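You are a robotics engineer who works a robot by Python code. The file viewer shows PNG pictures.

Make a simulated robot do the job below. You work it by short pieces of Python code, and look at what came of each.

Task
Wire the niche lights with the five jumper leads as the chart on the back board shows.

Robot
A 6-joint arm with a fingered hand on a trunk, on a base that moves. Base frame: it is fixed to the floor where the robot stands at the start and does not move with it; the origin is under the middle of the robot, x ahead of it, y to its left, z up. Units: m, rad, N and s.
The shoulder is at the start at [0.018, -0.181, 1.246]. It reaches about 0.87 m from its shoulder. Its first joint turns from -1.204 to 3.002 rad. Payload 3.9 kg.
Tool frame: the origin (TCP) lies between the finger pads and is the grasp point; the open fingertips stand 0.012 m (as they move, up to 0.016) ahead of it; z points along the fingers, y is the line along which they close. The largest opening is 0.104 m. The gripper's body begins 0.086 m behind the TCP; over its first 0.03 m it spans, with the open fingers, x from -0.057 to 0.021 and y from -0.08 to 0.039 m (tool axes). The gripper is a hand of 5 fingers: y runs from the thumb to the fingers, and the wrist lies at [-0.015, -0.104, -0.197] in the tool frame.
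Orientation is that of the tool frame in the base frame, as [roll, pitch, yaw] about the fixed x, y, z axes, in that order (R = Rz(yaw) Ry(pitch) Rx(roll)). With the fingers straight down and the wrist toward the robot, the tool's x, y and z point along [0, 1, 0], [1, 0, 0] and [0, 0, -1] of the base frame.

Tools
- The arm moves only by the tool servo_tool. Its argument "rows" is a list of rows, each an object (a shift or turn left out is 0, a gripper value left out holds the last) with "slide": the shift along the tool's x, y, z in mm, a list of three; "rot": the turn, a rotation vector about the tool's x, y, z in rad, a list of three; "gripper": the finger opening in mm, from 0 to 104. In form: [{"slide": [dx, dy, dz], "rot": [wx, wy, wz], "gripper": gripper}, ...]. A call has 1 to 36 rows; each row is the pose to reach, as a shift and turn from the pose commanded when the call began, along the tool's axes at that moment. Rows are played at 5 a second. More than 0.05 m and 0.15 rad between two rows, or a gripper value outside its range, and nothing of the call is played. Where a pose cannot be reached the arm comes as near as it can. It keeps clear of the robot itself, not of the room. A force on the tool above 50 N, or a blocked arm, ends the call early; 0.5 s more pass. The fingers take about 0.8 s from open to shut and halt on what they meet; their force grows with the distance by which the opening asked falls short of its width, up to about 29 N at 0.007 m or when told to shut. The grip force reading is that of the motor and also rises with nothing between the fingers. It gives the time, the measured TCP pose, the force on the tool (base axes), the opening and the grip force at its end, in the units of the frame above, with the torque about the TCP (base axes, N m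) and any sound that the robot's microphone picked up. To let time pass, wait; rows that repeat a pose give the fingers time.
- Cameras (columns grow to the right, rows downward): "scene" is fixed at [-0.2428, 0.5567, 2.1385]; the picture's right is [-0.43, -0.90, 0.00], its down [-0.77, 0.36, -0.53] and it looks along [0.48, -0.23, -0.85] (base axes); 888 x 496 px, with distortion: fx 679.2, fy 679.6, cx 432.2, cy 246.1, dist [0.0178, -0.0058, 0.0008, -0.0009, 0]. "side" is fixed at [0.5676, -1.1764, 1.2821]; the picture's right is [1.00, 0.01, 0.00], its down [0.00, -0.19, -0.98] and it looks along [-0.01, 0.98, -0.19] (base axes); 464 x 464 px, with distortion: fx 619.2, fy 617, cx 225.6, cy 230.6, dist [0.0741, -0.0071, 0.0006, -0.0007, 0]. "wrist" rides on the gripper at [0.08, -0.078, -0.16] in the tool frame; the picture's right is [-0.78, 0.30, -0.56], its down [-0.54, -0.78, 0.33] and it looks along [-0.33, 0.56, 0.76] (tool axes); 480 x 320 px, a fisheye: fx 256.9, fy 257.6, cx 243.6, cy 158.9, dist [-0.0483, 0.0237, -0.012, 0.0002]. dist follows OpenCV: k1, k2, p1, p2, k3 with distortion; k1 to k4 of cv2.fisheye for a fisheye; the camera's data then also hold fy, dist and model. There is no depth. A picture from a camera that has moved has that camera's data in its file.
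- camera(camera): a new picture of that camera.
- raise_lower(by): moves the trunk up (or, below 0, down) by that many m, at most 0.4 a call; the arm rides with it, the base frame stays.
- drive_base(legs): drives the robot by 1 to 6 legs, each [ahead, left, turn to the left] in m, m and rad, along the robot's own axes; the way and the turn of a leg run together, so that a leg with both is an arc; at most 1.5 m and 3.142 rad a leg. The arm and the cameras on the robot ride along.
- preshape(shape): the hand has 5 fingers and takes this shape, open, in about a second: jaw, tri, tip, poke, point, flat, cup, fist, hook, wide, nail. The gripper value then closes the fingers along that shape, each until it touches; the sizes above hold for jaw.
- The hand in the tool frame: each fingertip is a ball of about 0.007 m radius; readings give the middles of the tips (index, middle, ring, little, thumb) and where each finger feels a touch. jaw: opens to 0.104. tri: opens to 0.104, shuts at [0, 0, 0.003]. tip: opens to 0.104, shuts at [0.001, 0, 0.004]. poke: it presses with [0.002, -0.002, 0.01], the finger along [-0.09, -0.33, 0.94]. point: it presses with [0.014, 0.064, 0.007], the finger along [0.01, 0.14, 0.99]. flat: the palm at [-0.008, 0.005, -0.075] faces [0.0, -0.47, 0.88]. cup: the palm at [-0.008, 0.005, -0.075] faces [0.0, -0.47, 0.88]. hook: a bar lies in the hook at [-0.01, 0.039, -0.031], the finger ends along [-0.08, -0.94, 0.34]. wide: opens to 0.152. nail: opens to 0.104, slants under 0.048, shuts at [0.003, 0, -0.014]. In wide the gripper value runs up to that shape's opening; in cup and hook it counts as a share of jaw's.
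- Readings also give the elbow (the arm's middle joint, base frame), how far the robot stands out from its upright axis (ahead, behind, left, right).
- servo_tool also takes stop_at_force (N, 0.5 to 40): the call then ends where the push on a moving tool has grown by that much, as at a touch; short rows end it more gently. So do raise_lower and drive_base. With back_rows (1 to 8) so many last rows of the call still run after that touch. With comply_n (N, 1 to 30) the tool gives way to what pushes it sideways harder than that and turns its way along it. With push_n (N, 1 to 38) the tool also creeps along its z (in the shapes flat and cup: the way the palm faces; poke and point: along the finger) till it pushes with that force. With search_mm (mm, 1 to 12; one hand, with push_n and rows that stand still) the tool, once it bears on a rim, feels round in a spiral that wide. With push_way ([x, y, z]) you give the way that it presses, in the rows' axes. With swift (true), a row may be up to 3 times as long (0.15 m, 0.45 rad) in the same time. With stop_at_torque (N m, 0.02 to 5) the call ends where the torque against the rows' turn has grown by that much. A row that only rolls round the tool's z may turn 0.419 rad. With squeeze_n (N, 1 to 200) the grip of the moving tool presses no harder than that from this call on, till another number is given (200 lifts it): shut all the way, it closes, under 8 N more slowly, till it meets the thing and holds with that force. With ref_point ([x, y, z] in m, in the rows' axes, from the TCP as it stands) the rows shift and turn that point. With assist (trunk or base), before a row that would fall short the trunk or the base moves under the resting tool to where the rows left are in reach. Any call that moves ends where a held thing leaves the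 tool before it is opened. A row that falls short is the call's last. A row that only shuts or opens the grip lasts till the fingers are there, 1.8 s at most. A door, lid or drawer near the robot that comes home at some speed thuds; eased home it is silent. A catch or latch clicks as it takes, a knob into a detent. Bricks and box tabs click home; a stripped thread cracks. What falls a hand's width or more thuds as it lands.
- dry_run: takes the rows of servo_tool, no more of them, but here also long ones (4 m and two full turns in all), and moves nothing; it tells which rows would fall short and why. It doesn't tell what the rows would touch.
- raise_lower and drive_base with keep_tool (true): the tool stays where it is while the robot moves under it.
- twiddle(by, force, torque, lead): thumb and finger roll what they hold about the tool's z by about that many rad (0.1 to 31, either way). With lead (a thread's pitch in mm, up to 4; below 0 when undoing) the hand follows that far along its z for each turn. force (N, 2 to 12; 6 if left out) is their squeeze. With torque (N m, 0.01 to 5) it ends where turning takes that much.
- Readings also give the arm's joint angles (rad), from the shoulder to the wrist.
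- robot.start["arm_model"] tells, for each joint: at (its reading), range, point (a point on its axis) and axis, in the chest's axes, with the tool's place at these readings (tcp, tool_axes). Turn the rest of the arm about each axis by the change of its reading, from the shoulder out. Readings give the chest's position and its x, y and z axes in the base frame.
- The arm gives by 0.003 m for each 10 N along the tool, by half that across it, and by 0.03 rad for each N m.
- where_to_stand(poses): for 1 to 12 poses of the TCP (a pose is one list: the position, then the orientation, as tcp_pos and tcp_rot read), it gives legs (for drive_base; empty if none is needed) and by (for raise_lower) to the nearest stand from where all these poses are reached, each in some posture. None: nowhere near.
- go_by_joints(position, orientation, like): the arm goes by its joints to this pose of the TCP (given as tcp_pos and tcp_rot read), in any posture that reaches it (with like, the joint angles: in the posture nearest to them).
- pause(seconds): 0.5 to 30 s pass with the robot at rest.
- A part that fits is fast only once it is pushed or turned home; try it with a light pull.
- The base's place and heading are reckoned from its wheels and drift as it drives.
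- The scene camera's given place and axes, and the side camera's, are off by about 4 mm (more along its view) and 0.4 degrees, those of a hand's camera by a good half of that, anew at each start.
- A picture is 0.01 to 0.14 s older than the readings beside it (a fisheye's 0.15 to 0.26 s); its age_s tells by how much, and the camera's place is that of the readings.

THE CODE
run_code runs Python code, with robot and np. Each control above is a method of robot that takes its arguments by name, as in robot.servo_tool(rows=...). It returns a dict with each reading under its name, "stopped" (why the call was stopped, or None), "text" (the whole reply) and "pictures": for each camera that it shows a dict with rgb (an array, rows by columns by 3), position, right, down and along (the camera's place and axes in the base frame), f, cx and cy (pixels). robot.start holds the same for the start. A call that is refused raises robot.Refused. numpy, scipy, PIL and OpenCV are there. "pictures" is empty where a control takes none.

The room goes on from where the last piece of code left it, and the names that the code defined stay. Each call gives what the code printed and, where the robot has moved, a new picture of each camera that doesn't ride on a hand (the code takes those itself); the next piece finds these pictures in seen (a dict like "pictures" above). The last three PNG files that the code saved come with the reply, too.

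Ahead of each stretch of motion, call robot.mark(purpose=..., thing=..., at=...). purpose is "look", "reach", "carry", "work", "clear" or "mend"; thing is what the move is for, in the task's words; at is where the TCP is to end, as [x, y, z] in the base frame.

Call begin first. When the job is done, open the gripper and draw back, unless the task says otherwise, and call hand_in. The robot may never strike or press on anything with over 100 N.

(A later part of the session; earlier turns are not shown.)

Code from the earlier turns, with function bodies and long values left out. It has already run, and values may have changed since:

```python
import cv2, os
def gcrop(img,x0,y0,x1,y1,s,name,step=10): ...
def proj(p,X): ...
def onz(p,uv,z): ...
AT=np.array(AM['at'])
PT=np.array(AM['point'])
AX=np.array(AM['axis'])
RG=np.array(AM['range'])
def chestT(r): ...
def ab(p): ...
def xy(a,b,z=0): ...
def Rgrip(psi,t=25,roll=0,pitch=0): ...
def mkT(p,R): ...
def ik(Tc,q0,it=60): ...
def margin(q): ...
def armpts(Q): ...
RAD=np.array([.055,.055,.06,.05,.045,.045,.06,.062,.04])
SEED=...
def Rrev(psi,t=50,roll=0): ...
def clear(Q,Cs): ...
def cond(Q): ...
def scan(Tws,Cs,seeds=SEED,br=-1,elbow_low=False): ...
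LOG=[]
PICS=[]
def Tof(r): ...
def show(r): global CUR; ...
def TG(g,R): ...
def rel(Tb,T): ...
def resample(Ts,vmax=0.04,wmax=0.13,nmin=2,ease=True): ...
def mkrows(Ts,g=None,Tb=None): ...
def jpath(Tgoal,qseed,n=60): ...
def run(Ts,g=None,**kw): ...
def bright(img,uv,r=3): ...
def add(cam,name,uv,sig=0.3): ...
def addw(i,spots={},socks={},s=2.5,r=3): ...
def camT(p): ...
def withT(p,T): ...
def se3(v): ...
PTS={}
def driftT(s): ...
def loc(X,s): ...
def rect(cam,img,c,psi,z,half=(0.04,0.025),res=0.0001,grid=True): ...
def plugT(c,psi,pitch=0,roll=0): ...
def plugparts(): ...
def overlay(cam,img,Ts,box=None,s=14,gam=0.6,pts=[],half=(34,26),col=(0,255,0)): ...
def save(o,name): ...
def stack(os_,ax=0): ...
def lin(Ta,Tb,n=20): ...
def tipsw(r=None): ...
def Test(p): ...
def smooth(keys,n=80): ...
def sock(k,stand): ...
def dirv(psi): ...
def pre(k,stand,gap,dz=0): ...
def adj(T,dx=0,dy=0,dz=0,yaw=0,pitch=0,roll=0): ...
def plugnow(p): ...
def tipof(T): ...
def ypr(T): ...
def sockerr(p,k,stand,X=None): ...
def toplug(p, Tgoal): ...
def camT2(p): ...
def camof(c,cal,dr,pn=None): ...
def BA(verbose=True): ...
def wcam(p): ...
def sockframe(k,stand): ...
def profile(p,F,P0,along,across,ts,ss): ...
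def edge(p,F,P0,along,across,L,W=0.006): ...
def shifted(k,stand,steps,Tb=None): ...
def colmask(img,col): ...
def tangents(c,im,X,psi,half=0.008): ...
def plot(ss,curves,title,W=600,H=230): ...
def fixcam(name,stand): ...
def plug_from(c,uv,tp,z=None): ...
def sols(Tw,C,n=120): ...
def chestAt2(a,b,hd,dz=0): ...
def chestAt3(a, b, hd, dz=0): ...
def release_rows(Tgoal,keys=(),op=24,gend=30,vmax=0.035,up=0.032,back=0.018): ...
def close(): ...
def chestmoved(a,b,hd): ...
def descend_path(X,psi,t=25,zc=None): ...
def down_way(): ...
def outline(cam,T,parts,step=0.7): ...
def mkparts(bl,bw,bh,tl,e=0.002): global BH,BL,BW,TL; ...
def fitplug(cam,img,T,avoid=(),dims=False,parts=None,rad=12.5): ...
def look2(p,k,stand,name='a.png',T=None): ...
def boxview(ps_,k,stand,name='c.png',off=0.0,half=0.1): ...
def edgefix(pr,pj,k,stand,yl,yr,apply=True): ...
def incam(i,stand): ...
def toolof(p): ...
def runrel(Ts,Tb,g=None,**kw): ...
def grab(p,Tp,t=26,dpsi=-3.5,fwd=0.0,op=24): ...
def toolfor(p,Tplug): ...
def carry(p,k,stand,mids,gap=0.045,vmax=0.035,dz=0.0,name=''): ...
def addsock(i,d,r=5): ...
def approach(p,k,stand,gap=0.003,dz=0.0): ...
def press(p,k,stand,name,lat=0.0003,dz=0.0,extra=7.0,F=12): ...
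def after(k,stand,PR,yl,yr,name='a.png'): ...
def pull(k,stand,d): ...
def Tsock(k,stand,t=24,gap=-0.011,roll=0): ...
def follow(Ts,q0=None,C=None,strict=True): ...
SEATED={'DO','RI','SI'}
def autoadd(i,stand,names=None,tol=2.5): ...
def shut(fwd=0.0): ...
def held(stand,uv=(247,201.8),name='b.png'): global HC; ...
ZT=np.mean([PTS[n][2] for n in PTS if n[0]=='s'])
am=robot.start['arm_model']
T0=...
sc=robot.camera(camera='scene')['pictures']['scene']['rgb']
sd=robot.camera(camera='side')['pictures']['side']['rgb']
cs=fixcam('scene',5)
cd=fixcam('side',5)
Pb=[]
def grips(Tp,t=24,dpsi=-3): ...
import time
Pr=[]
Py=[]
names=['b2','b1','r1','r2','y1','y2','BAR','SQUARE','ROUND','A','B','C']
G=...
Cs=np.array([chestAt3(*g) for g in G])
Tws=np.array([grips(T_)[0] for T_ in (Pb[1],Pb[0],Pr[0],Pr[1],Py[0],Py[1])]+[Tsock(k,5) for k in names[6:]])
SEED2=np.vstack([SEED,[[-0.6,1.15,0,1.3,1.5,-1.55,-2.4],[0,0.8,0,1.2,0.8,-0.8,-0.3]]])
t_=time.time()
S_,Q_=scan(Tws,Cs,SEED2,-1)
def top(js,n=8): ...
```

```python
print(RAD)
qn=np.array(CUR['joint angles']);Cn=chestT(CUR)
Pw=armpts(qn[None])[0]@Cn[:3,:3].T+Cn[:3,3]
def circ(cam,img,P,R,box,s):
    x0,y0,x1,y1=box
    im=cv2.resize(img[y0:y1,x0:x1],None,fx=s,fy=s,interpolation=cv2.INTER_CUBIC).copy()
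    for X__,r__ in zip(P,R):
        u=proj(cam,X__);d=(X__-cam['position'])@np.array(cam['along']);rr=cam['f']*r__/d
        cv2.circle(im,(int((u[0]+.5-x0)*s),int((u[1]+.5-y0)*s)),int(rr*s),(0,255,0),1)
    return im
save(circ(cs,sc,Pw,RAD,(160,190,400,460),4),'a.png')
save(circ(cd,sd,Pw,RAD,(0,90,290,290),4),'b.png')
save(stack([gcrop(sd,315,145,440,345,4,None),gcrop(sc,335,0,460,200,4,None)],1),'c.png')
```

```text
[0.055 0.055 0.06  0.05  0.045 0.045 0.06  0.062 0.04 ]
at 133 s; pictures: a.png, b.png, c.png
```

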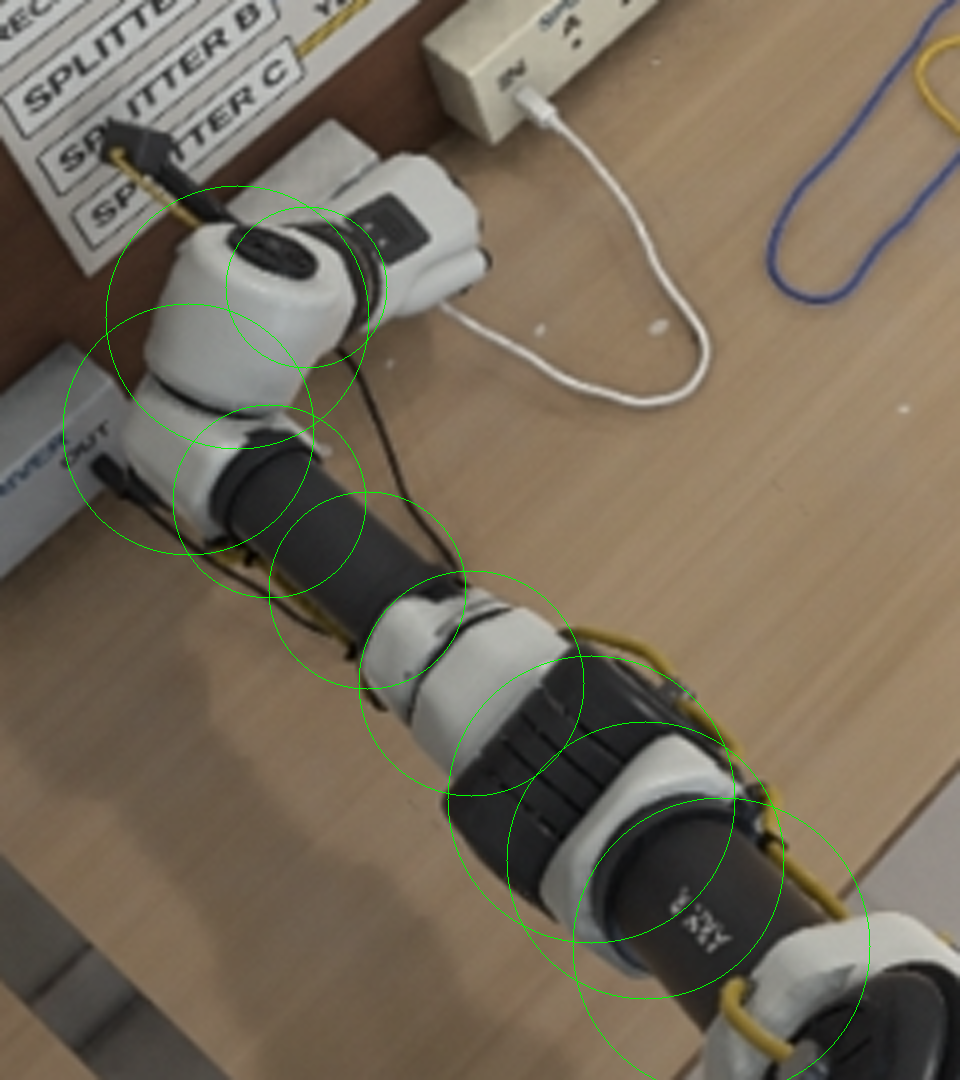

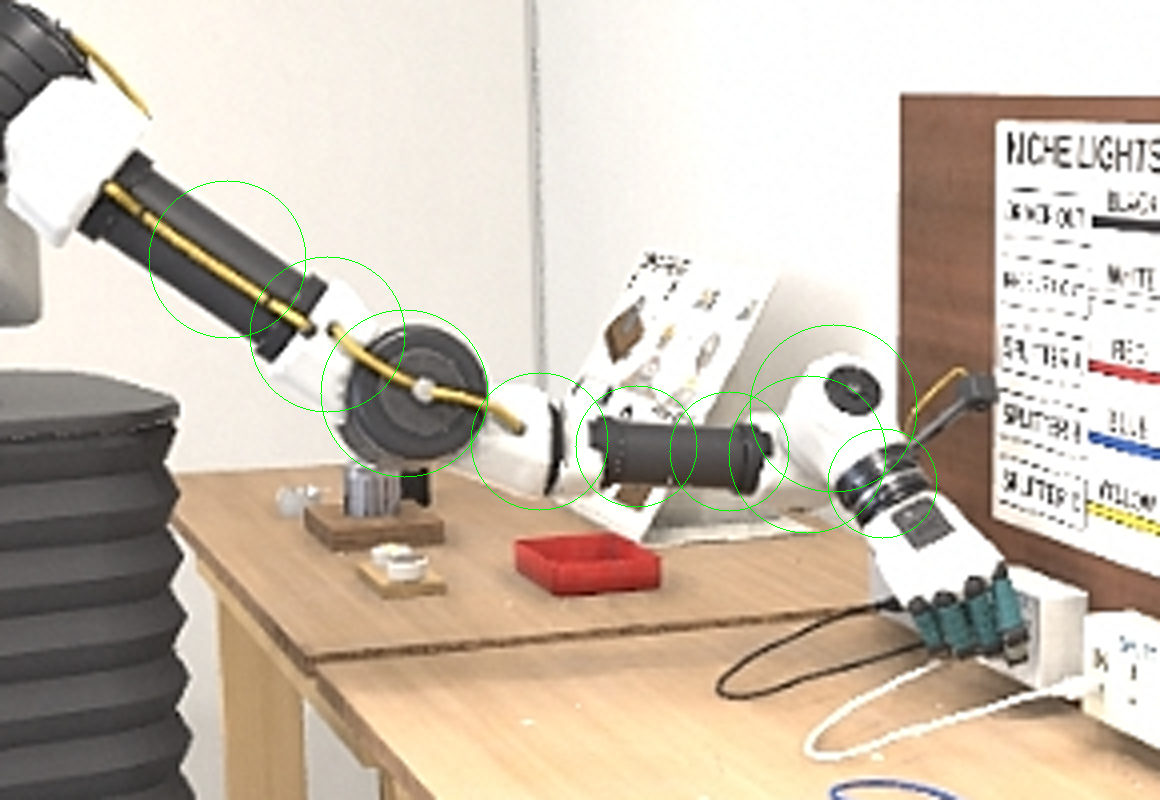

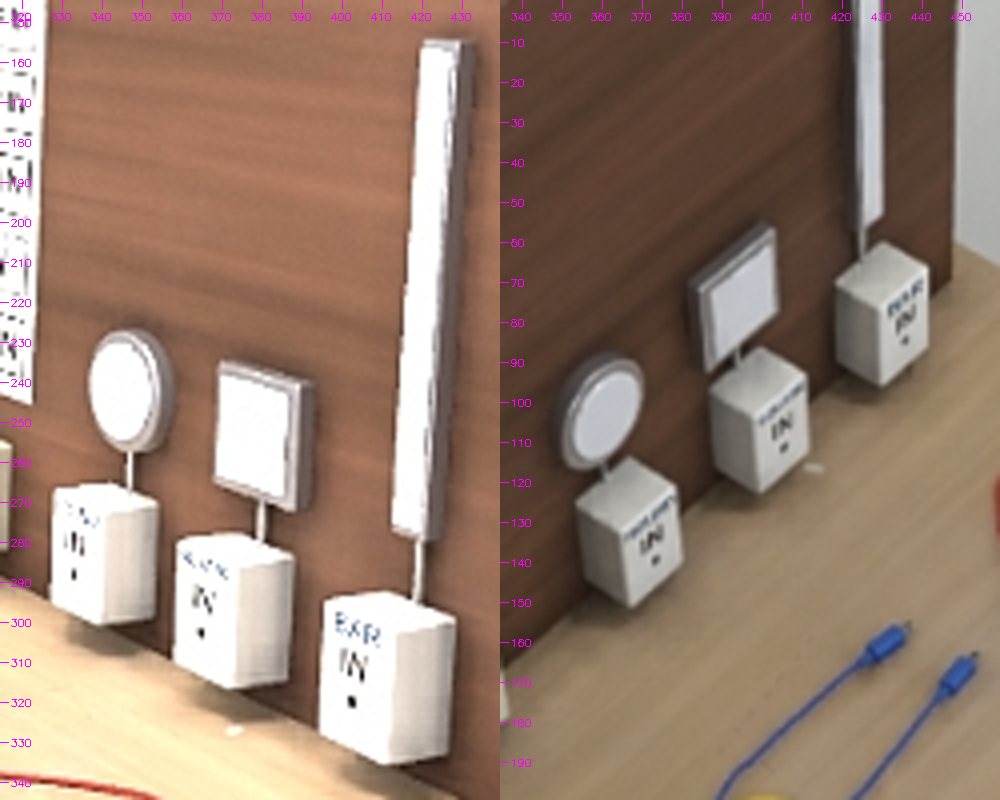

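```python
RAD[6]=0.048;RAD[7]=0.048
for k in ['A','B','C','ROUND','SQUARE','BAR']: print(k,ab(sock(k,5)[0]))
G=[(a,b,hd,dz) for a in (0.09,0.12) for b in np.arange(0.0,0.36,0.025) for hd in range(40,76,5) for dz in (0.03,-0.005,-0.04,-0.08)]
Cs=np.array([chestAt3(*g) for g in G])
Tws=np.array(grips(Pb[0],dpsi=5)+grips(Pb[1])+[Tsock('B',5),Tsock('B',5,gap=0.045),Tsock('BAR',5),Tsock('BAR',5,gap=0.045)])
names=['b1','b1h','b2','b2h','B','Bh','BAR','BARh']
t_=time.time();S_,Q_=scan(Tws,Cs,SEED2[[0,1,3,5,6]],-1);print(time.time()-t_)
top(list(range(8)),10);top([0,1,4,5],10)
i=np.argmax(S_.min(1));print(Q_[i].round(2))
```

```text
A [0.8185 0.095  0.8833]
B [0.8177 0.0548 0.8833]
C [0.8169 0.0151 0.8833]
ROUND [ 0.8139 -0.1421  0.8832]
SQUARE [ 0.8117 -0.262   0.8833]
BAR [ 0.8096 -0.3819  0.8834]
14.615607976913452
['b1', 'b1h', 'b2', 'b2h', 'B', 'Bh', 'BAR', 'BARh']
   [ 0.12  0.1  45.    0.03] [ 0.03 -0.05 -0.   -0.05  0.33  0.24  0.47  0.07]
   [ 0.12  0.08 45.    0.03] [ 0.11 -0.08 -0.04 -0.1   0.27  0.14  0.49  0.05]
   [ 0.12  0.05 45.    0.03] [ 0.07 -0.11 -0.08 -0.15  0.24  0.05  0.47  0.05]
   [ 0.12  0.02 45.    0.03] [ 0.04 -0.13 -0.11 -0.19  0.25 -0.02  0.45  0.08]
   [ 0.12  0.   45.    0.03] [ 0.03 -0.15 -0.14 -0.23  0.32 -0.06  0.45  0.13]
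   [ 0.09  0.   45.   -0.  ] [ 0.06 -0.17 -0.2  -0.29  0.31  0.1   0.52  0.02]
   [ 0.12  0.02 40.   -0.  ] [-0.1  -0.25 -0.24 -0.34  0.21 -0.13  0.56  0.12]
   [ 0.12  0.   40.   -0.  ] [-0.12 -0.26 -0.27 -0.37  0.3  -0.13  0.56  0.21]
   [ 0.09  0.   40.   -0.04] [-0.11 -0.27 -0.32 -0.43  0.37  0.07  0.55  0.12]
   [ 0.12  0.35 70.    0.03] [-9. -9. -9. -9. -9. -9. -9. -9.]
['b1', 'b1h', 'B', 'Bh']
   [ 0.12  0.15 60.    0.03] [ 0.2   0.3   0.4   0.05  0.32  0.19  0.23 -9.  ]
   [ 0.09  0.05 65.    0.03] [ 0.19  0.21  0.39  0.27  0.34  0.18  0.02 -9.  ]
   [ 0.12  0.12 60.    0.03] [ 0.24  0.3   0.41  0.08  0.3   0.18  0.11 -9.  ]
   [ 0.12  0.2  55.   -0.  ] [ 0.18  0.25  0.3  -9.    0.28  0.19  0.2  -9.  ]
   [ 0.12  0.1  60.    0.03] [ 0.21  0.27  0.43  0.15  0.29  0.16  0.03 -9.  ]
   [ 0.09  0.18 60.   -0.04] [ 0.19  0.17 -9.   -9.    0.24  0.16  0.   -9.  ]
   [ 0.09  0.02 65.    0.03] [ 0.16  0.17  0.34  0.3   0.35  0.18 -9.   -9.  ]
   [ 0.09  0.02 70.    0.03] [ 0.25  0.32  0.4   0.03  0.3   0.16 -9.   -9.  ]
   [ 0.09  0.   70.    0.03] [ 0.22  0.3   0.42  0.13  0.32  0.16 -9.   -9.  ]
   [ 0.12  0.08 60.    0.03] [ 0.18  0.23  0.39  0.24  0.29  0.16 -9.   -9.  ]
[[ 0.56  0.68  0.    0.32  0.35 -1.81 -2.88]
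 [ 0.3   0.77  0.    0.81  0.61 -2.06 -2.72]
 [-0.    0.79  0.    1.12  0.79 -2.01 -2.58]
 [-0.1   0.9   0.    1.29  0.97 -2.06 -2.47]
 [ 0.48  0.29  0.    0.9  -0.48 -1.56  2.44]
 [ 0.3   0.25  0.    1.2  -0.49 -1.7   2.44]
 [-0.37  1.04  0.    0.95  0.43 -0.95  2.46]
 [-0.92  1.25  0.    1.3   0.54 -0.87  2.93]]
at 133 s; pictures: none, as the robot has not moved
```

```python
G=[(a,b,hd,dz) for a in (0.12,) for b in np.arange(0.1,0.76,0.05) for hd in range(-30,51,10) for dz in (0.03,-0.04,-0.11,-0.18,-0.25)]
Cs=np.array([chestAt3(*g) for g in G])
t_=time.time();S_,Q_=scan(Tws[:4],Cs,np.array([[0.4,0.7,0,1.0,-0.1,-1.6,2.8],[0,0.9,0,1.2,0.3,-1.8,2.9],[0.6,0.5,0,0.5,0,-1.5,2.7]]),-1,True);print(time.time()-t_)
top([0,1],5);i=np.argmax(S_[:,:2].min(1));print(Q_[i].round(2))
top([2,3],5);i=np.argmax(S_[:,2:4].min(1));print(Q_[i].round(2))
print('flipped')
G=[(a,b,hd,dz) for a in (0.12,) for b in np.arange(-0.2,0.61,0.05) for hd in range(10,81,10) for dz in (0.03,-0.04,-0.11)]
Cs=np.array([chestAt3(*g) for g in G])
SF=np.array([[0,0.8,0,1.1,-2.3,1.8,0.5],[-0.4,1.0,0,1.0,-2.5,1.0,-0.6],[-0.6,1.2,0,1.3,-1.6,1.5,0.7],[0.4,0.3,0,1.0,2.6,1.5,-0.7]])
S_,Q_=scan(Tws,Cs,SF,+1)
for js in ([0,1],[2,3],[4,5],[6,7],[2,3,6,7],[0,1,4,5],list(range(8))):
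    top(js,4);i=np.argmax(S_[:,js].min(1));print(Q_[i,js].round(2))
```

```text
2.972104787826538
['b1', 'b1h']
   [ 0.12  0.35 40.   -0.25] [-0.12 -0.16 -9.   -9.  ]
   [ 0.12  0.25 10.   -0.25] [-0.08 -0.17 -0.41 -0.45]
   [ 0.12  0.25 30.   -0.11] [-0.09 -0.18 -5.   -5.  ]
   [ 0.12  0.3  20.   -0.25] [-0.12 -0.18 -0.42 -0.47]
   [ 0.12  0.3  30.   -0.18] [-0.1  -0.21 -5.   -5.  ]
[[ 0.24  1.38  0.    0.71  0.87 -2.12  3.05]
 [ 0.21  1.45  0.    0.75  0.94 -2.17  3.06]
 [ 0.18  1.29  0.    1.37  1.3  -2.38 -2.48]
 [-0.01  1.58  0.    1.3   1.66 -2.34 -2.56]]
['b2', 'b2h']
   [ 0.12  0.4  20.   -0.25] [-9.   -9.    0.03 -0.03]
   [ 0.12  0.4  30.   -0.18] [-9.   -9.    0.09 -0.04]
   [ 0.12  0.35 30.   -0.11] [-9.   -9.    0.02 -0.07]
   [ 0.12  0.25 20.   -0.04] [-9.   -9.   -0.08 -0.06]
   [ 0.12  0.3  30.   -0.04] [-9.   -9.   -0.05 -0.12]
[[ 1.1   0.78  0.    0.53 -0.28 -2.08  2.55]
 [ 1.15  0.82  0.    0.58 -0.33 -2.11  2.55]
 [ 1.19  0.88  0.    0.35 -0.3  -1.97  2.64]
 [ 1.24  0.89  0.    0.39 -0.36 -2.03  2.59]]
flipped
['b1', 'b1h']
   [ 0.12  0.1  70.    0.03] [ 0.27  0.25  0.2  -9.    0.27  0.34 -9.   -9.  ]
   [ 0.12  0.1  60.    0.03] [ 0.26  0.24  0.41  0.33 -0.12 -0.05  0.15 -9.  ]
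   [ 0.12  0.05 70.    0.03] [ 0.22  0.19  0.27 -9.    0.08  0.16 -9.   -9.  ]
   [ 0.12  0.05 60.    0.03] [ 0.23  0.18  0.34  0.4  -0.28 -0.22  0.03 -9.  ]
[[-0.49  1.07  0.    0.39 -1.67  1.6   0.11]
 [-0.81  1.18  0.    0.62 -1.36  1.55  0.2 ]]
['b2', 'b2h']
   [ 0.12  0.05 60.    0.03] [ 0.23  0.18  0.34  0.4  -0.28 -0.22  0.03 -9.  ]
   [ 0.12  0.2  50.    0.03] [-9.   -9.    0.36  0.34 -0.16 -0.08 -9.    0.32]
   [ 0.12  0.1  60.    0.03] [ 0.26  0.24  0.41  0.33 -0.12 -0.05  0.15 -9.  ]
   [ 0.12 -0.05 70.    0.03] [ 0.13  0.09  0.4   0.33 -0.27 -0.21 -9.   -9.  ]
[[-0.45  1.09  0.    0.89 -1.81  1.67  0.44]
 [-0.65  1.23  0.    1.03 -1.58  1.61  0.5 ]]
['B', 'Bh']
   [ 0.12  0.05 80.    0.03] [ 0.25  0.01 -9.   -9.    0.49  0.48 -9.   -9.  ]
   [ 0.12  0.15 70.    0.03] [-9.    0.26  0.19 -9.    0.45  0.48 -9.   -9.  ]
   [ 0.12  0.25 60.    0.03] [-9.   -9.    0.13  0.3   0.36  0.46 -9.   -9.  ]
   [ 0.12  0.4  50.    0.03] [-9.   -9.   -9.   -9.    0.35  0.39 -9.   -9.  ]
[[-0.45  1.23  0.    1.18 -2.34  1.49 -0.21]
 [-0.59  1.28  0.    1.4  -2.27  1.52  0.  ]]
['BAR', 'BARh']
   [ 0.12 -0.05 50.    0.03] [ 0.09 -0.04 -0.   -0.07  0.24  0.2   0.35  0.39]
   [ 0.12 -0.2  60.    0.03] [ 0.12 -0.04 -0.02 -0.1  -9.   -9.    0.33  0.43]
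   [ 0.12  0.15 40.    0.03] [-9.   -9.    0.16  0.07  0.02 -0.02  0.25  0.51]
   [ 0.12  0.1  40.    0.03] [-9.    0.04  0.09 -0.    0.13  0.11  0.24  0.43]
[[-0.41  1.24  0.    1.1  -2.51  1.16 -0.62]
 [-0.76  1.41  0.    1.34 -2.37  1.1  -0.29]]
['b2', 'b2h', 'BAR', 'BARh']
   [ 0.12  0.15 50.    0.03] [-9.    0.2   0.28  0.27 -0.25 -0.24  0.27  0.12]
   [ 0.12  0.15 40.    0.03] [-9.   -9.    0.16  0.07  0.02 -0.02  0.25  0.51]
   [ 0.12 -0.   50.    0.03] [ 0.12 -0.    0.06  0.    0.13  0.11  0.46  0.15]
   [ 0.12  0.1  50.    0.03] [ 0.14  0.12  0.21  0.19 -0.12 -0.16  0.45  0.  ]
[[-0.19  1.05  0.    0.69 -2.13  1.72  0.17]
 [-0.35  1.16  0.    0.84 -1.93  1.74  0.25]
 [-0.39  1.18  0.    0.36 -2.12  0.61 -1.29]
 [-1.03  1.33  0.    0.79 -1.98  0.53 -0.75]]
['b1', 'b1h', 'B', 'Bh']
   [ 0.12  0.1  70.    0.03] [ 0.27  0.25  0.2  -9.    0.27  0.34 -9.   -9.  ]
   [ 0.12 -0.05 80.    0.03] [ 0.14  0.13  0.15 -9.    0.1   0.18 -9.   -9.  ]
   [ 0.12  0.05 70.    0.03] [ 0.22  0.19  0.27 -9.    0.08  0.16 -9.   -9.  ]
   [ 0.12  0.1  80.    0.03] [ 0.24  0.05 -9.   -9.    0.38  0.17 -9.   -9.  ]
[[-0.49  1.07  0.    0.39 -1.67  1.6   0.11]
 [-0.81  1.18  0.    0.62 -1.36  1.55  0.2 ]
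 [-0.23  1.11  0.    1.22 -2.6   1.59 -0.37]
 [-0.38  1.15  0.    1.44 -2.52  1.65 -0.18]]
['b1', 'b1h', 'b2', 'b2h', 'B', 'Bh', 'BAR', 'BARh']
   [ 0.12 -0.   50.    0.03] [ 0.12 -0.    0.06  0.    0.13  0.11  0.46  0.15]
   [ 0.12 -0.05 50.    0.03] [ 0.09 -0.04 -0.   -0.07  0.24  0.2   0.35  0.39]
   [ 0.12  0.1  50.    0.03] [ 0.14  0.12  0.21  0.19 -0.12 -0.16  0.45  0.  ]
   [ 0.12  0.15 30.   -0.04] [-0.24 -0.13 -0.11 -0.2   0.19  0.13  0.14  0.44]
[[ 0.41  0.83  0.    0.46 -2.6   1.89  0.26]
 [ 0.3   0.89  0.    0.67 -2.46  2.01  0.34]
 [ 0.05  0.88  0.    0.89 -2.32  1.95  0.44]
 [-0.02  0.96  0.    1.02 -2.2   2.    0.51]
 [ 0.62  0.42  0.    0.88  2.73  1.68 -0.8 ]
 [ 0.43  0.39  0.    1.21  2.75  1.85 -0.79]
 [-0.53  1.28  0.    1.   -2.4   1.   -0.65]
 [-1.01  1.52  0.    1.24 -2.23  0.87 -0.24]]
at 133 s; pictures: none, as the robot has not moved
```

```python
def simpath(Ts,q0,Cs_):
    q=np.array(q0,float);Qs=[];es=[]
    Cs_=[Cs_]*len(Ts) if np.ndim(Cs_)==2 else Cs_
    for T,C in zip(Ts,Cs_):
        q,e=ik(np.linalg.inv(C)@T,q);Qs.append(q);es.append(e)
    Qs=np.array(Qs);c1,c2=clear(Qs,np.array(Cs_))
    return dict(err=round(max(es),4),mg=round(min(margin(q) for q in Qs),2),cond=cond(Qs).min().round(3),self=c1.min().round(3),room=c2.min().round(3),step=np.abs(np.diff(Qs,axis=0)).max().round(2)),Qs
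def Gp(a,b,z,psi,t=24): return TG(xy(a,b,z),Rgrip(psi,t))
g1=grips(Pb[0],dpsi=5);g2=grips(Pb[1])
pathB=resample(smooth([g1[0],g1[1],Gp(0.68,-0.12,0.895,-45),Gp(0.70,0.01,0.895,5),Tsock('B',5,gap=0.045),Tsock('B',5)]),vmax=0.02,wmax=0.08)
pathBAR=resample(smooth([g2[0],g2[1],Gp(0.65,-0.29,0.895,-35),Gp(0.70,-0.36,0.895,5),Tsock('BAR',5,gap=0.045),Tsock('BAR',5)]),vmax=0.02,wmax=0.08)
res=[]
for b in (0.0,0.05,0.1,0.15):
  for hd in (65,70,75):
    C=chestAt3(0.12,b,hd,0.03);d,Qs=simpath(pathB,[-0.49,1.07,0,0.39,-1.67,1.6,0.11],C);print('B',b,hd,d,Qs[0].round(2),Qs[-1].round(2))
for b in (0.05,0.1,0.15,0.2):
  for hd in (40,45,50):
    C=chestAt3(0.12,b,hd,0.03);d,Qs=simpath(pathBAR,[-0.19,1.05,0,0.69,-2.13,1.72,0.17],C);print('BAR',b,hd,d,Qs[0].round(2),Qs[-1].round(2))
```

```text
B 0.0 65 {'err': np.float64(0.0906), 'mg': np.float64(0.0), 'cond': np.float64(0.043), 'self': np.float64(0.115), 'room': np.float64(0.009), 'step': np.float64(0.11)} [-0.23  1.06  0.    0.65 -1.89  1.77  0.4 ] [ 0.29  0.77  0.    1.11 -2.86  1.79 -0.62]
B 0.0 70 {'err': np.float64(0.0334), 'mg': np.float64(0.0), 'cond': np.float64(0.037), 'self': np.float64(0.134), 'room': np.float64(0.009), 'step': np.float64(0.14)} [-0.45  1.11  0.    0.67 -1.65  1.68  0.41] [ 0.16  0.87  0.    1.11 -2.86  1.76 -0.53]
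B 0.0 75 {'err': np.float64(0.0), 'mg': np.float64(0.1), 'cond': np.float64(0.022), 'self': np.float64(0.154), 'room': np.float64(0.01), 'step': np.float64(0.16)} [-0.68  1.13  0.    0.68 -1.43  1.58  0.39] [ 0.01  0.99  0.    1.12 -2.77  1.72 -0.42]
B 0.05 65 {'err': np.float64(0.0367), 'mg': np.float64(0.0), 'cond': np.float64(0.038), 'self': np.float64(0.134), 'room': np.float64(0.013), 'step': np.float64(0.13)} [-0.33  1.09  0.    0.59 -1.81  1.71  0.3 ] [ 0.14  0.87  0.    1.17 -2.86  1.74 -0.56]
B 0.05 70 {'err': np.float64(0.0), 'mg': np.float64(0.08), 'cond': np.float64(0.028), 'self': np.float64(0.154), 'room': np.float64(0.014), 'step': np.float64(0.15)} [-0.56  1.12  0.    0.6  -1.59  1.62  0.29] [-0.02  0.99  0.    1.18 -2.78  1.7  -0.45]
B 0.05 75 {'err': np.float64(0.183), 'mg': np.float64(0.0), 'cond': np.float64(0.0), 'self': np.float64(0.183), 'room': np.float64(0.014), 'step': np.float64(0.25)} [-0.75  1.11  0.    0.6  -1.39  1.55  0.27] [-1.15  2.03  0.    1.16 -1.37  0.88 -0.03]
B 0.1 65 {'err': np.float64(0.0), 'mg': np.float64(0.06), 'cond': np.float64(0.031), 'self': np.float64(0.154), 'room': np.float64(0.02), 'step': np.float64(0.15)} [-0.38  1.1   0.    0.47 -1.79  1.66  0.16] [-0.04  0.99  0.    1.21 -2.8   1.66 -0.5 ]
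B 0.1 70 {'err': np.float64(0.0), 'mg': np.float64(0.01), 'cond': np.float64(0.007), 'self': np.float64(0.174), 'room': np.float64(0.021), 'step': np.float64(0.17)} [-0.59  1.1   0.    0.47 -1.58  1.59  0.15] [-0.23  1.11  0.    1.22 -2.6   1.59 -0.37]
B 0.1 75 {'err': np.float64(0.3539), 'mg': np.float64(0.0), 'cond': np.float64(0.001), 'self': np.float64(0.177), 'room': np.float64(0.019), 'step': np.float64(0.61)} [-0.75  1.07  0.    0.46 -1.4   1.54  0.12] [-0.46  1.24  0.    1.21 -2.37  1.46 -0.24]
B 0.15 65 {'err': np.float64(0.0), 'mg': np.float64(0.19), 'cond': np.float64(0.016), 'self': np.float64(0.17), 'room': np.float64(0.028), 'step': np.float64(0.22)} [-0.3   1.08  0.    0.22 -1.88  1.62 -0.04] [-0.23  1.11  0.    1.24 -2.63  1.55 -0.42]
B 0.15 70 {'err': np.float64(0.2262), 'mg': np.float64(0.0), 'cond': np.float64(0.001), 'self': np.float64(0.169), 'room': np.float64(-0.001), 'step': np.float64(0.8)} [-0.47  1.06  0.    0.2  -1.69  1.58 -0.07] [-0.46  1.24  0.    1.23 -2.41  1.43 -0.28]
B 0.15 75 {'err': np.float64(0.4177), 'mg': np.float64(0.0), 'cond': np.float64(0.001), 'self': np.float64(0.164), 'room': np.float64(0.012), 'step': np.float64(0.71)} [-0.57  1.02  0.    0.12 -1.57  1.56 -0.13] [-0.76  1.38  0.    1.23 -2.16  1.25 -0.14]
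BAR 0.05 40 {'err': np.float64(0.0275), 'mg': np.float64(0.0), 'cond': np.float64(0.056), 'self': np.float64(0.125), 'room': np.float64(0.067), 'step': np.float64(0.13)} [ 0.25  0.8   0.    0.84 -2.6   2.01  0.27] [-0.08  1.11  0.    0.86 -2.69  1.04 -0.98]
BAR 0.05 45 {'err': np.float64(0.0026), 'mg': np.float64(0.0), 'cond': np.float64(0.033), 'self': np.float64(0.138), 'room': np.float64(0.064), 'step': np.float64(0.16)} [ 0.1   0.89  0.    0.87 -2.4   1.97  0.33] [-0.32  1.21  0.    0.87 -2.51  0.97 -0.86]
BAR 0.05 50 {'err': np.float64(0.2114), 'mg': np.float64(0.0), 'cond': np.float64(0.006), 'self': np.float64(0.152), 'room': np.float64(0.061), 'step': np.float64(0.28)} [-0.08  0.98  0.    0.9  -2.19  1.89  0.39] [-0.59  1.29  0.    0.86 -2.3   0.86 -0.75]
BAR 0.1 40 {'err': np.float64(0.0017), 'mg': np.float64(0.0), 'cond': np.float64(0.048), 'self': np.float64(0.136), 'room': np.float64(0.071), 'step': np.float64(0.16)} [ 0.2   0.87  0.    0.79 -2.55  1.95  0.2 ] [-0.06  1.13  0.    0.68 -2.63  0.89 -1.11]
BAR 0.1 45 {'err': np.float64(0.0), 'mg': np.float64(0.08), 'cond': np.float64(0.021), 'self': np.float64(0.149), 'room': np.float64(0.068), 'step': np.float64(0.18)} [ 0.02  0.96  0.    0.82 -2.34  1.89  0.26] [-0.31  1.2   0.    0.68 -2.43  0.83 -1.01]
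BAR 0.1 50 {'err': np.float64(0.2102), 'mg': np.float64(0.0), 'cond': np.float64(0.001), 'self': np.float64(0.162), 'room': np.float64(0.047), 'step': np.float64(0.63)} [-0.17  1.04  0.    0.83 -2.12  1.81  0.31] [-0.57  1.25  0.    0.67 -2.21  0.73 -0.94]
BAR 0.15 40 {'err': np.float64(0.0), 'mg': np.float64(0.08), 'cond': np.float64(0.025), 'self': np.float64(0.146), 'room': np.float64(0.075), 'step': np.float64(0.2)} [ 0.16  0.93  0.    0.69 -2.52  1.87  0.1 ] [ 0.11  1.11  0.    0.35 -2.59  0.7  -1.36]
BAR 0.15 45 {'err': np.float64(0.0), 'mg': np.float64(0.13), 'cond': np.float64(0.024), 'self': np.float64(0.158), 'room': np.float64(0.072), 'step': np.float64(0.21)} [-0.03  1.01  0.    0.72 -2.3   1.82  0.16] [-0.15  1.16  0.    0.36 -2.36  0.66 -1.31]
BAR 0.15 50 {'err': np.float64(0.1824), 'mg': np.float64(0.0), 'cond': np.float64(0.011), 'self': np.float64(0.169), 'room': np.float64(0.042), 'step': np.float64(0.74)} [-0.24  1.08  0.    0.74 -2.07  1.73  0.2 ] [-0.39  1.18  0.    0.36 -2.12  0.61 -1.29]
BAR 0.2 40 {'err': np.float64(0.5602), 'mg': np.float64(0.02), 'cond': np.float64(0.0), 'self': np.float64(0.154), 'room': np.float64(-0.057), 'step': np.float64(1.19)} [ 0.18  0.97  0.    0.55 -2.53  1.78 -0.02] [ 0.25  1.08  0.    0.05 -2.48  0.57 -1.66]
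BAR 0.2 45 {'err': np.float64(0.165), 'mg': np.float64(0.0), 'cond': np.float64(0.0), 'self': np.float64(0.163), 'room': np.float64(0.029), 'step': np.float64(0.39)} [-0.03  1.04  0.    0.57 -2.31  1.73  0.03] [ 0.3   1.13  0.    0.03 -2.26  0.39 -1.9 ]
BAR 0.2 50 {'err': np.float64(0.2252), 'mg': np.float64(0.0), 'cond': np.float64(0.003), 'self': np.float64(0.172), 'room': np.float64(0.065), 'step': np.float64(0.37)} [-0.25  1.1   0.    0.59 -2.07  1.66  0.06] [-0.39  1.2   0.    0.32 -2.02  0.52 -1.43]
at 133 s; pictures: none, as the robot has not moved
```

```python
def tri(obs):
    A=np.zeros((3,3));b_=np.zeros(3)
    for cam_,uv in obs:
        P1=onz(cam_,uv,0.5);d=P1-cam_['position'];d/=np.linalg.norm(d);M=np.eye(3)-np.outer(d,d);A+=M;b_+=M@cam_['position']
    return np.linalg.solve(A,b_)
XL=tri([(cs,(360.5,103)),(cd,(345,241.5))]);print('round lamp face centre',ab(XL))
XS=tri([(cs,(394.5,75.5)),(cd,(377.5,253))]);print('square lamp face centre',ab(XS))
XB=tri([(cs,(427.5,54)),(cd,(416.5,276))]);print('bar lamp face bottom',ab(XB))
for b,hd in ((0.05,70),(0.1,65),(0.1,68),(0.15,65),(0.15,62),(0.2,60)):
  for dpsi in (-3,5):
    C=chestAt3(0.12,b,hd,0.03);T_=grips(Pb[0],dpsi=dpsi)[0];q,e=ik(np.linalg.inv(C)@T_,[-0.49,1.07,0,0.39,-1.67,1.6,0.11])
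    Pw=armpts(q[None])[0]@C[:3,:3].T+C[:3,3];print(b,hd,dpsi,round(e,4),q.round(2),[ab(x).round(3).tolist() for x in Pw[[2,5,6,7]]])
print(PT,AX,AT)
```

```text
round lamp face centre [ 0.8424 -0.1418  0.9905]
square lamp face centre [ 0.8397 -0.2605  0.9887]
bar lamp face bottom [ 0.8368 -0.383   0.9694]
0.05 70 -3 0.0 [-0.36  1.06  0.    0.37 -1.68  1.68  0.26] [[0.553, -0.128, 1.186], [0.751, -0.183, 1.057], [0.802, -0.19, 1.023], [0.8, -0.13, 1.008]]
0.05 70 5 0.0 [-0.48  1.08  0.    0.53 -1.66  1.63  0.26] [[0.551, -0.143, 1.196], [0.75, -0.173, 1.059], [0.8, -0.173, 1.023], [0.789, -0.115, 1.008]]
0.1 65 -3 0.0259 [ 0.06  1.05  0.    0.03 -2.12  1.64  0.  ] [[0.564, -0.051, 1.186], [0.749, -0.151, 1.064], [0.799, -0.169, 1.033], [0.806, -0.112, 1.01]]
0.1 65 5 0.0 [-0.29  1.07  0.    0.38 -1.88  1.65  0.12] [[0.542, -0.104, 1.187], [0.741, -0.165, 1.061], [0.793, -0.173, 1.028], [0.789, -0.115, 1.008]]
0.1 68 -3 0.0181 [-0.08  1.05  0.    0.03 -1.98  1.64 -0.  ] [[0.562, -0.048, 1.182], [0.746, -0.154, 1.062], [0.796, -0.174, 1.031], [0.803, -0.117, 1.008]]
0.1 68 5 0.0 [-0.41  1.07  0.    0.39 -1.75  1.62  0.12] [[0.546, -0.1, 1.191], [0.742, -0.164, 1.063], [0.793, -0.173, 1.028], [0.789, -0.115, 1.008]]
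0.15 65 -3 0.1235 [ 0.31  1.08  0.    0.03 -2.35  1.49 -0.22] [[0.583, 0.03, 1.209], [0.783, -0.045, 1.094], [0.837, -0.058, 1.067], [0.84, 0.0, 1.045]]
0.15 65 5 0.0419 [-0.01  1.06  0.    0.03 -2.13  1.55 -0.17] [[0.56, -0.012, 1.186], [0.742, -0.121, 1.068], [0.792, -0.141, 1.037], [0.798, -0.087, 1.009]]
0.15 62 -3 0.1334 [ 0.04  1.09  0.    0.03 -2.13  1.61 -0.04] [[0.559, -0.03, 1.197], [0.741, -0.145, 1.083], [0.791, -0.167, 1.055], [0.801, -0.112, 1.029]]
0.15 62 5 0.0377 [ 0.1   1.06  0.    0.03 -2.26  1.56 -0.15] [[0.559, -0.019, 1.19], [0.742, -0.125, 1.07], [0.792, -0.145, 1.04], [0.798, -0.09, 1.012]]
0.2 60 -3 0.0361 [ 0.25  1.07  0.    0.03 -2.36  1.58 -0.25] [[0.566, 0.034, 1.202], [0.755, -0.063, 1.084], [0.806, -0.082, 1.056], [0.813, -0.026, 1.031]]
0.2 60 5 0.0274 [ 0.2   1.05  0.    0.03 -2.37  1.54 -0.3 ] [[0.56, 0.03, 1.194], [0.744, -0.071, 1.071], [0.795, -0.09, 1.042], [0.799, -0.036, 1.014]]
[[ 0.0394 -0.1069  0.0015]
 [ 0.0394 -0.1766  0.0017]
 [ 0.0456 -0.2713 -0.0274]
 [ 0.0892 -0.4923 -0.0891]
 [ 0.181  -0.4607 -0.0597]
 [ 0.364  -0.3952  0.0325]
 [ 0.3985 -0.3954 -0.0103]] [[-0.0001 -1.      0.0038]
 [-0.9787 -0.0007 -0.2052]
 [ 0.      0.      0.    ]
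 [-0.1956 -0.2994  0.9339]
 [ 0.754   0.5629  0.3384]
 [ 0.4466 -0.8172  0.3642]
 [ 0.6272 -0.0043 -0.7788]] [ 0.2063  1.2629  0.      2.2012  1.0502 -1.3624  0.6103]
at 133 s; pictures: none, as the robot has not moved
```

```python
print(type(LOG),len(LOG),type(LOG[-1]))
for r_ in LOG[-32:]:
    try:
        if r_.get('shape')=='nail':
            T_=Tof(r_);tw=np.array(r_['fingertips'])@T_[:3,:3].T+T_[:3,3]
            print(r_['time_s'],r_['opening'],r_['gripper_force'],r_['fingertips'][0],r_['fingertips'][4],'h',(tw[[0,4],2]-ZT).round(4),'rpy',np.round(r_['tcp_rot'],2),'q',np.round(r_['joint angles'],2)[[4,5,6]])
    except Exception as ex: print(ex);break
```

```text
<class 'list'> 61 <class 'dict'>
66.8 0.0235 0.1 [0.0023, 0.0189, -0.0133] [0.0013, -0.0196, -0.0148] h [0.0096 0.0105] rpy [ 3.14 -0.42 -0.55] q [-0.46 -1.44  2.64]
69.2 0.0073 5.6 [0.0045, 0.01, -0.0133] [0.0035, -0.013, -0.0152] h [0.0091 0.0103] rpy [ 3.14 -0.42 -0.55] q [-0.46 -1.43  2.65]
70.0 0.0064 13.4 [0.0048, 0.0087, -0.0129] [0.0035, -0.013, -0.0152] h [0.0087 0.0103] rpy [ 3.14 -0.42 -0.55] q [-0.48 -1.38  2.67]
72.8 0.0058 5.7 [0.0039, 0.0097, -0.0134] [0.0035, -0.013, -0.0152] h [0.0485 0.0499] rpy [ 3.14 -0.41  0.11] q [-0.15 -1.55  2.12]
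75.2 0.0058 5.7 [0.0039, 0.0097, -0.0134] [0.0035, -0.013, -0.0152] h [0.048  0.0495] rpy [ 3.14 -0.41  0.34] q [-0.15 -1.55  2.12]
77.2 0.0058 5.4 [0.0039, 0.0097, -0.0134] [0.0039, -0.0134, -0.0151] h [0.0471 0.0486] rpy [ 3.14 -0.42  0.34] q [-0.24 -1.43  2.05]
78.6 0.006 15.1 [0.005, 0.009, -0.0136] [0.0035, -0.014, -0.0153] h [0.0494 0.0504] rpy [-3.14 -0.41  0.37] q [-0.22 -1.41  2.02]
80.2 0.0056 20.6 [0.0048, 0.0075, -0.0131] [0.0019, -0.0133, -0.0144] h [0.0471 0.0472] rpy [-3.14 -0.41  0.37] q [-0.24 -1.38  2.01]
81.3 0.0053 15.9 [0.004, 0.0081, -0.0129] [0.0052, -0.0148, -0.0149] h [0.0473 0.0496] rpy [-3.14 -0.41  0.37] q [-0.24 -1.4   2.01]
82.5 0.0043 20.7 [0.0027, 0.0082, -0.0124] [0.005, -0.0143, -0.0134] h [0.0471 0.049 ] rpy [-3.14 -0.41  0.37] q [-0.23 -1.4   2.02]
84.8 0.0239 0.0 [0.002, 0.0191, -0.0127] [0.0017, -0.0197, -0.0149] h [0.0467 0.0488] rpy [-3.14 -0.41  0.37] q [-0.23 -1.4   2.02]
87.8 0.0234 0.0 [0.002, 0.0191, -0.0127] [0.0025, -0.0198, -0.0142] h [0.0361 0.0376] rpy [ 3.14 -0.45  0.37] q [-0.46 -1.75  2.18]
89.8 0.0234 0.0 [0.002, 0.0191, -0.0127] [0.0025, -0.0198, -0.0142] h [0.0088 0.0105] rpy [-3.14 -0.45  0.39] q [-0.47 -1.66  2.2 ]
90.6 0.0236 0.0 [0.002, 0.0191, -0.0127] [0.0025, -0.0198, -0.0142] h [0.0098 0.0115] rpy [-3.14 -0.45  0.39] q [-0.47 -1.66  2.2 ]
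93.0 0.007 5.7 [0.0033, 0.0094, -0.0131] [0.0034, -0.0132, -0.0148] h [0.0081 0.0097] rpy [-3.14 -0.46  0.39] q [-0.48 -1.66  2.2 ]
95.2 0.0194 0.0 [0.0027, 0.0166, -0.0142] [0.0033, -0.0173, -0.0149] h [0.0102 0.011 ] rpy [ 3.14 -0.42  0.4 ] q [-0.46 -1.69  2.17]
96.9 0.008 5.6 [0.0041, 0.0096, -0.0134] [0.0037, -0.0127, -0.0143] h [0.0093 0.0099] rpy [ 3.14 -0.42  0.4 ] q [-0.46 -1.69  2.17]
100.7 0.0063 6.6 [0.004, 0.0089, -0.0135] [0.0018, -0.0127, -0.0147] h [0.0469 0.0471] rpy [ 3.14 -0.42  0.38] q [ 0.18 -1.16  2.06]
103.0 0.0063 6.2 [0.004, 0.0089, -0.0135] [0.0018, -0.0127, -0.0147] h [0.0478 0.0479] rpy [ 3.14 -0.42  0.35] q [-0.01 -1.06  1.9 ]
105.8 0.0061 19.7 [0.004, 0.0089, -0.0135] [0.0005, -0.0133, -0.0147] h [0.0486 0.0481] rpy [ 3.14 -0.42  0.34] q [-0.1  -0.98  1.87]
106.9 0.0055 16.7 [0.004, 0.0089, -0.0135] [0.0043, -0.0123, -0.0145] h [0.048  0.0489] rpy [ 3.13 -0.42  0.35] q [-0.06 -1.02  1.89]
108.0 0.0058 19.8 [0.004, 0.0089, -0.0135] [0.0043, -0.0123, -0.0145] h [0.05   0.0509] rpy [ 3.14 -0.42  0.35] q [-0.05 -1.02  1.89]
110.8 0.0222 0.1 [0.0027, 0.0174, -0.0128] [0.0016, -0.0193, -0.0158] h [0.0804 0.0827] rpy [-3.14 -0.42  0.65] q [ 0.48 -0.93  2.47]
114.0 0.0222 0.0 [0.0027, 0.0174, -0.0128] [0.0016, -0.0193, -0.0158] h [0.0822 0.0846] rpy [-3.14 -0.42  0.66] q [ 0.01 -1.25  1.62]
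117.9 0.0222 0.1 [0.0027, 0.0174, -0.0128] [0.0016, -0.0193, -0.0158] h [0.0345 0.0369] rpy [-3.14 -0.42  2.14] q [ 1.18 -0.78  0.28]
120.0 0.0215 0.1 [0.0036, 0.0193, -0.0143] [0.0022, -0.0178, -0.0149] h [0.0094 0.0092] rpy [ 3.14 -0.42  2.1 ] q [ 1.1  -0.76  0.29]
121.4 0.0083 5.9 [0.0036, 0.0109, -0.0139] [0.0029, -0.013, -0.0163] h [0.0102 0.012 ] rpy [ 3.14 -0.42  2.1 ] q [ 1.1  -0.76  0.3 ]
125.9 0.0056 13.6 [0.0044, 0.0078, -0.0136] [0.0033, -0.0123, -0.0153] h [0.0482 0.0493] rpy [ 3.14 -0.41  0.38] q [-0.38 -1.35  1.86]
127.6 0.0056 13.9 [0.0044, 0.0078, -0.0136] [0.0033, -0.0123, -0.0153] h [0.0507 0.0517] rpy [ 3.13 -0.42  0.36] q [-0.46 -1.22  1.9 ]
130.2 0.0046 20.1 [0.0028, 0.0086, -0.012] [0.0016, -0.0123, -0.0159] h [0.0461 0.0491] rpy [ 3.14 -0.41  0.36] q [-0.48 -1.18  1.92]
132.0 0.0054 20.6 [0.0026, 0.0086, -0.0127] [0.0029, -0.0126, -0.0161] h [0.0463 0.0494] rpy [ 3.13 -0.41  0.36] q [-0.5  -1.15  1.93]
132.9 0.0049 19.6 [0.0026, 0.0086, -0.0127] [0.0037, -0.0116, -0.0161] h [0.0465 0.05  ] rpy [ 3.14 -0.41  0.36] q [-0.48 -1.18  1.91]
at 133 s; pictures: none, as the robot has not moved
```

```python
pp=PICS[48];cam=wcam(pp);Tt=toolof(pp)
outs=[]
for t in (40,50):
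    R=Rrev(0,t)   # tool axes in a frame where the plug points along +x
    Tq=Tt@mkT([0.003,-0.0019,-0.0115],R.T)
    outs.append(overlay(cam,pp['rgb'],[Tq],(205,160,300,240),7,gam=.7))
save(stack(outs,1),'a.png')
# the hand as the side camera sees it now
Tt=Tof(CUR);grid=[]
im=gcrop(sd,205,195,275,270,12,None)
save(im,'b.png')
for x,y,z in [(0,0,-0.014),(-0.02,0.01,-0.03),(-0.03,0.015,-0.04),(-0.045,0.015,-0.05)]:
    print((x,y,z),proj(cd,(Tt@np.r_[x,y,z,1])[:3]))
print(AX[6],np.linalg.inv(T0)[:3,:3]@AX[6])
```

```text
(0, 0, -0.014) [250.1507 251.9337]
(-0.02, 0.01, -0.03) [243.5416 251.0345]
(-0.03, 0.015, -0.04) [239.9267 249.9689]
(-0.045, 0.015, -0.05) [234.1012 249.3406]
[ 0.6272 -0.0043 -0.7788] [0.     0.6018 0.7986]
at 133 s; pictures: a.png, b.png
```

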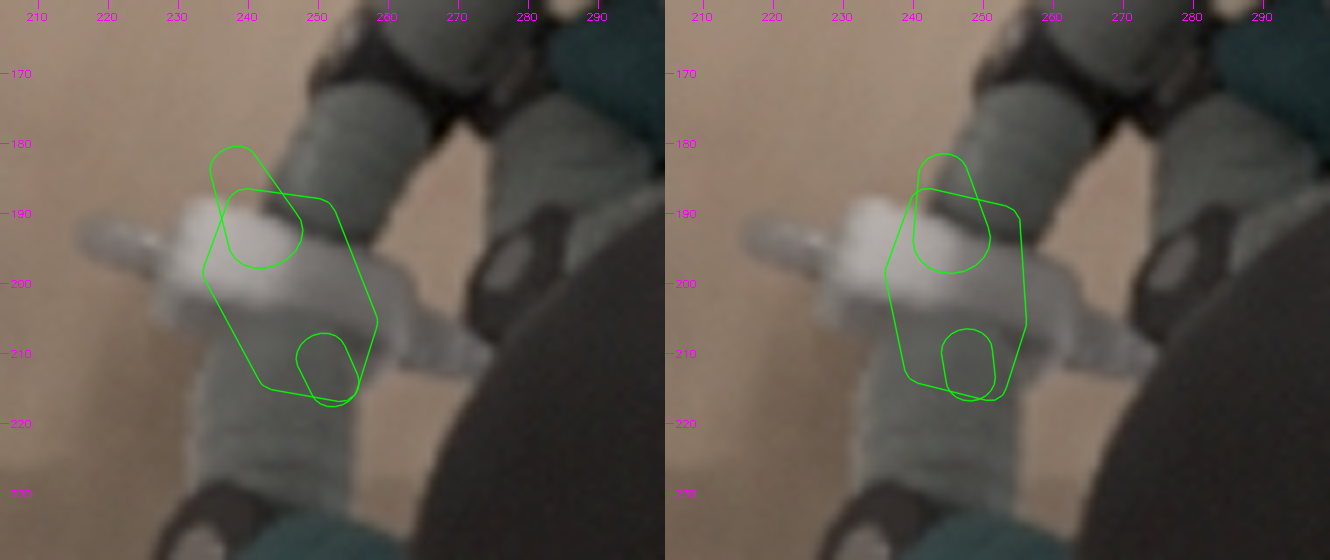

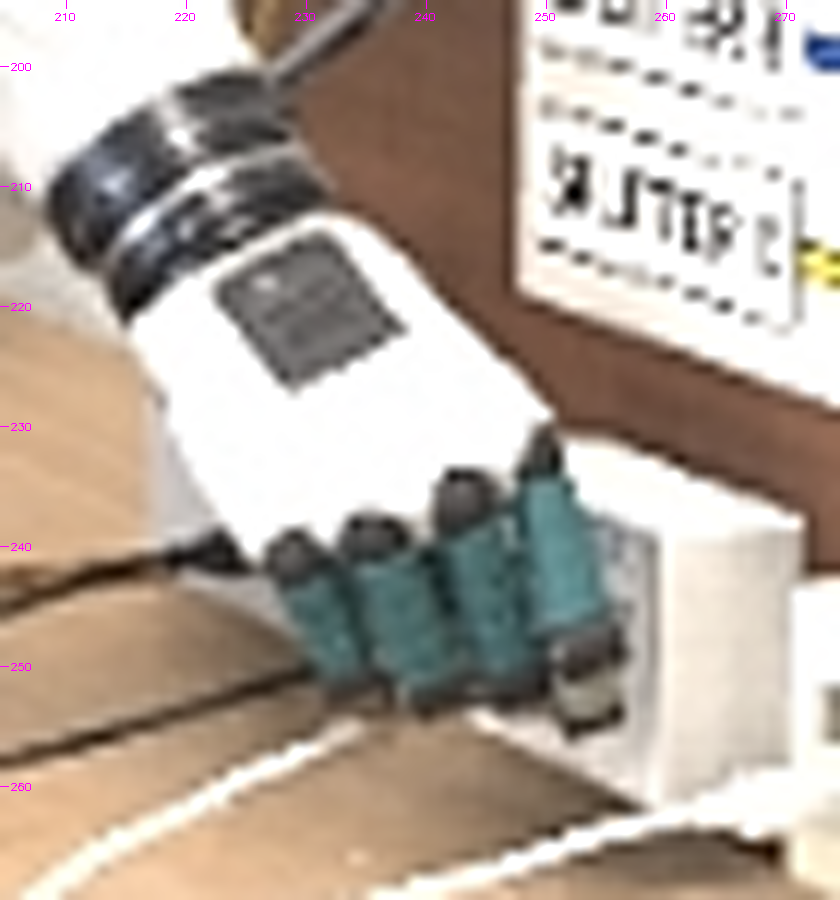

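```python
G=[(a,b,hd,dz) for a in (0.08,0.12) for b in np.arange(0.15,0.51,0.025) for hd in range(0,51,5) for dz in (0.03,-0.04,-0.11,-0.18,-0.25)]
Cs=np.array([chestAt3(*g) for g in G])
def Gq(Tp,z,dpsi,t=24): return TG([Tp[0,3],Tp[1,3],ZT+z],Rgrip(ypr(Tp)[0]+dpsi,t))
Tws=np.array([Gq(Pb[1],z,d,t) for d,t in ((-3,24),(3,24),(3,20),(8,24)) for z in (0.008,0.03)])
names=['-3','h','3','h','3t20','h','8','h']
S_,Q_=scan(Tws,Cs,np.array([[1.0,0.7,0,0.6,-0.3,-1.9,2.6],[0.3,0.9,0,1.0,0.3,-1.9,2.9]]),-1,True)
for js in ([0,1],[2,3],[4,5],[6,7]):
    top(js,5);i=np.argmax(S_[:,js].min(1));print(Q_[i,js].round(2))
print(am['range'])
```

```text
['-3', 'h']
   [ 0.12  0.42 50.   -0.25] [ 0.07  0.04 -9.   -9.   -9.   -9.   -9.   -9.  ]
   [ 0.12  0.35 25.   -0.11] [ 0.11  0.03  0.06 -0.01  0.07 -0.01  0.04 -0.02]
   [ 0.12  0.4  30.   -0.18] [ 0.09  0.01  0.02 -0.02  0.03 -0.02  0.03 -0.07]
   [ 0.08  0.37 35.   -0.25] [ 0.01  0.01 -0.06 -0.08 -0.07 -0.11 -9.   -9.  ]
   [ 0.08  0.37 50.   -0.18] [ 0.    0.07 -9.   -9.    0.08 -9.   -9.   -9.  ]
[[-0.31  1.43  0.    0.1   1.28 -1.7   2.61]
 [-0.29  1.46  0.    0.07  1.26 -1.72  2.57]]
['3', 'h']
   [ 0.12  0.37 25.   -0.11] [-9.   -9.    0.14  0.1  -9.    0.14  0.14  0.07]
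   [ 0.12  0.42 20.   -0.25] [-9.   -9.    0.13  0.09 -9.   -9.    0.04  0.01]
   [ 0.12  0.4  20.   -0.18] [-9.   -9.    0.15  0.08 -9.    0.09  0.08  0.02]
   [ 0.12  0.4  10.   -0.25] [-9.   -9.    0.07  0.1  -9.   -9.    0.06  0.03]
   [ 0.08  0.32 30.   -0.11] [-9.   -9.    0.09  0.07 -9.    0.11  0.11  0.03]
[[ 0.73  0.86  0.    0.42  0.03 -1.79  2.79]
 [ 0.64  0.9   0.    0.58  0.1  -1.9   2.8 ]]
['3t20', 'h']
   [ 0.12  0.3  25.   -0.04] [-9.   -0.01  0.03  0.03  0.09  0.08  0.07  0.06]
   [ 0.12  0.42 25.   -0.25] [-9.   -9.    0.03 -0.01  0.07  0.08 -0.03 -0.06]
   [ 0.12  0.37 30.   -0.11] [-9.    0.11  0.12  0.06  0.14  0.07  0.08  0.04]
   [ 0.12  0.35 20.   -0.11] [-9.    0.08  0.14  0.05  0.15  0.07  0.1   0.02]
   [ 0.12  0.32 30.   -0.04] [-9.    0.02  0.04  0.    0.1   0.07  0.04  0.01]
[[ 0.64  0.72  0.    0.47  0.09 -1.81  2.91]
 [ 0.55  0.76  0.    0.66  0.17 -1.93  2.93]]
['8', 'h']
   [ 0.12  0.4  30.   -0.11] [-9.   -9.   -9.    0.1  -9.   -9.    0.17  0.15]
   [ 0.12  0.37 20.   -0.11] [-9.   -9.   -9.    0.12 -9.   -9.    0.22  0.13]
   [ 0.12  0.4   5.   -0.25] [-9.   -9.   -9.   -9.   -9.   -9.    0.14  0.13]
   [ 0.12  0.27  0.   -0.11] [-9.   -9.   -9.   -9.   -9.   -9.    0.14  0.12]
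   [ 0.12  0.3  20.   -0.04] [-9.   -9.   -9.    0.08 -9.    0.13  0.12  0.12]
[[ 0.4   1.02  0.    0.6   0.33 -1.78  2.78]
 [ 0.29  1.08  0.    0.74  0.45 -1.86  2.83]]
[[-1.15192, 2.96706], [-0.40143, 2.56563], [0.0, 0.0], [0.03491, 2.51327], [-2.86234, 2.86234], [-2.00713, 2.00713], [-3.00197, 3.00197]]
at 133 s; pictures: none, as the robot has not moved
```

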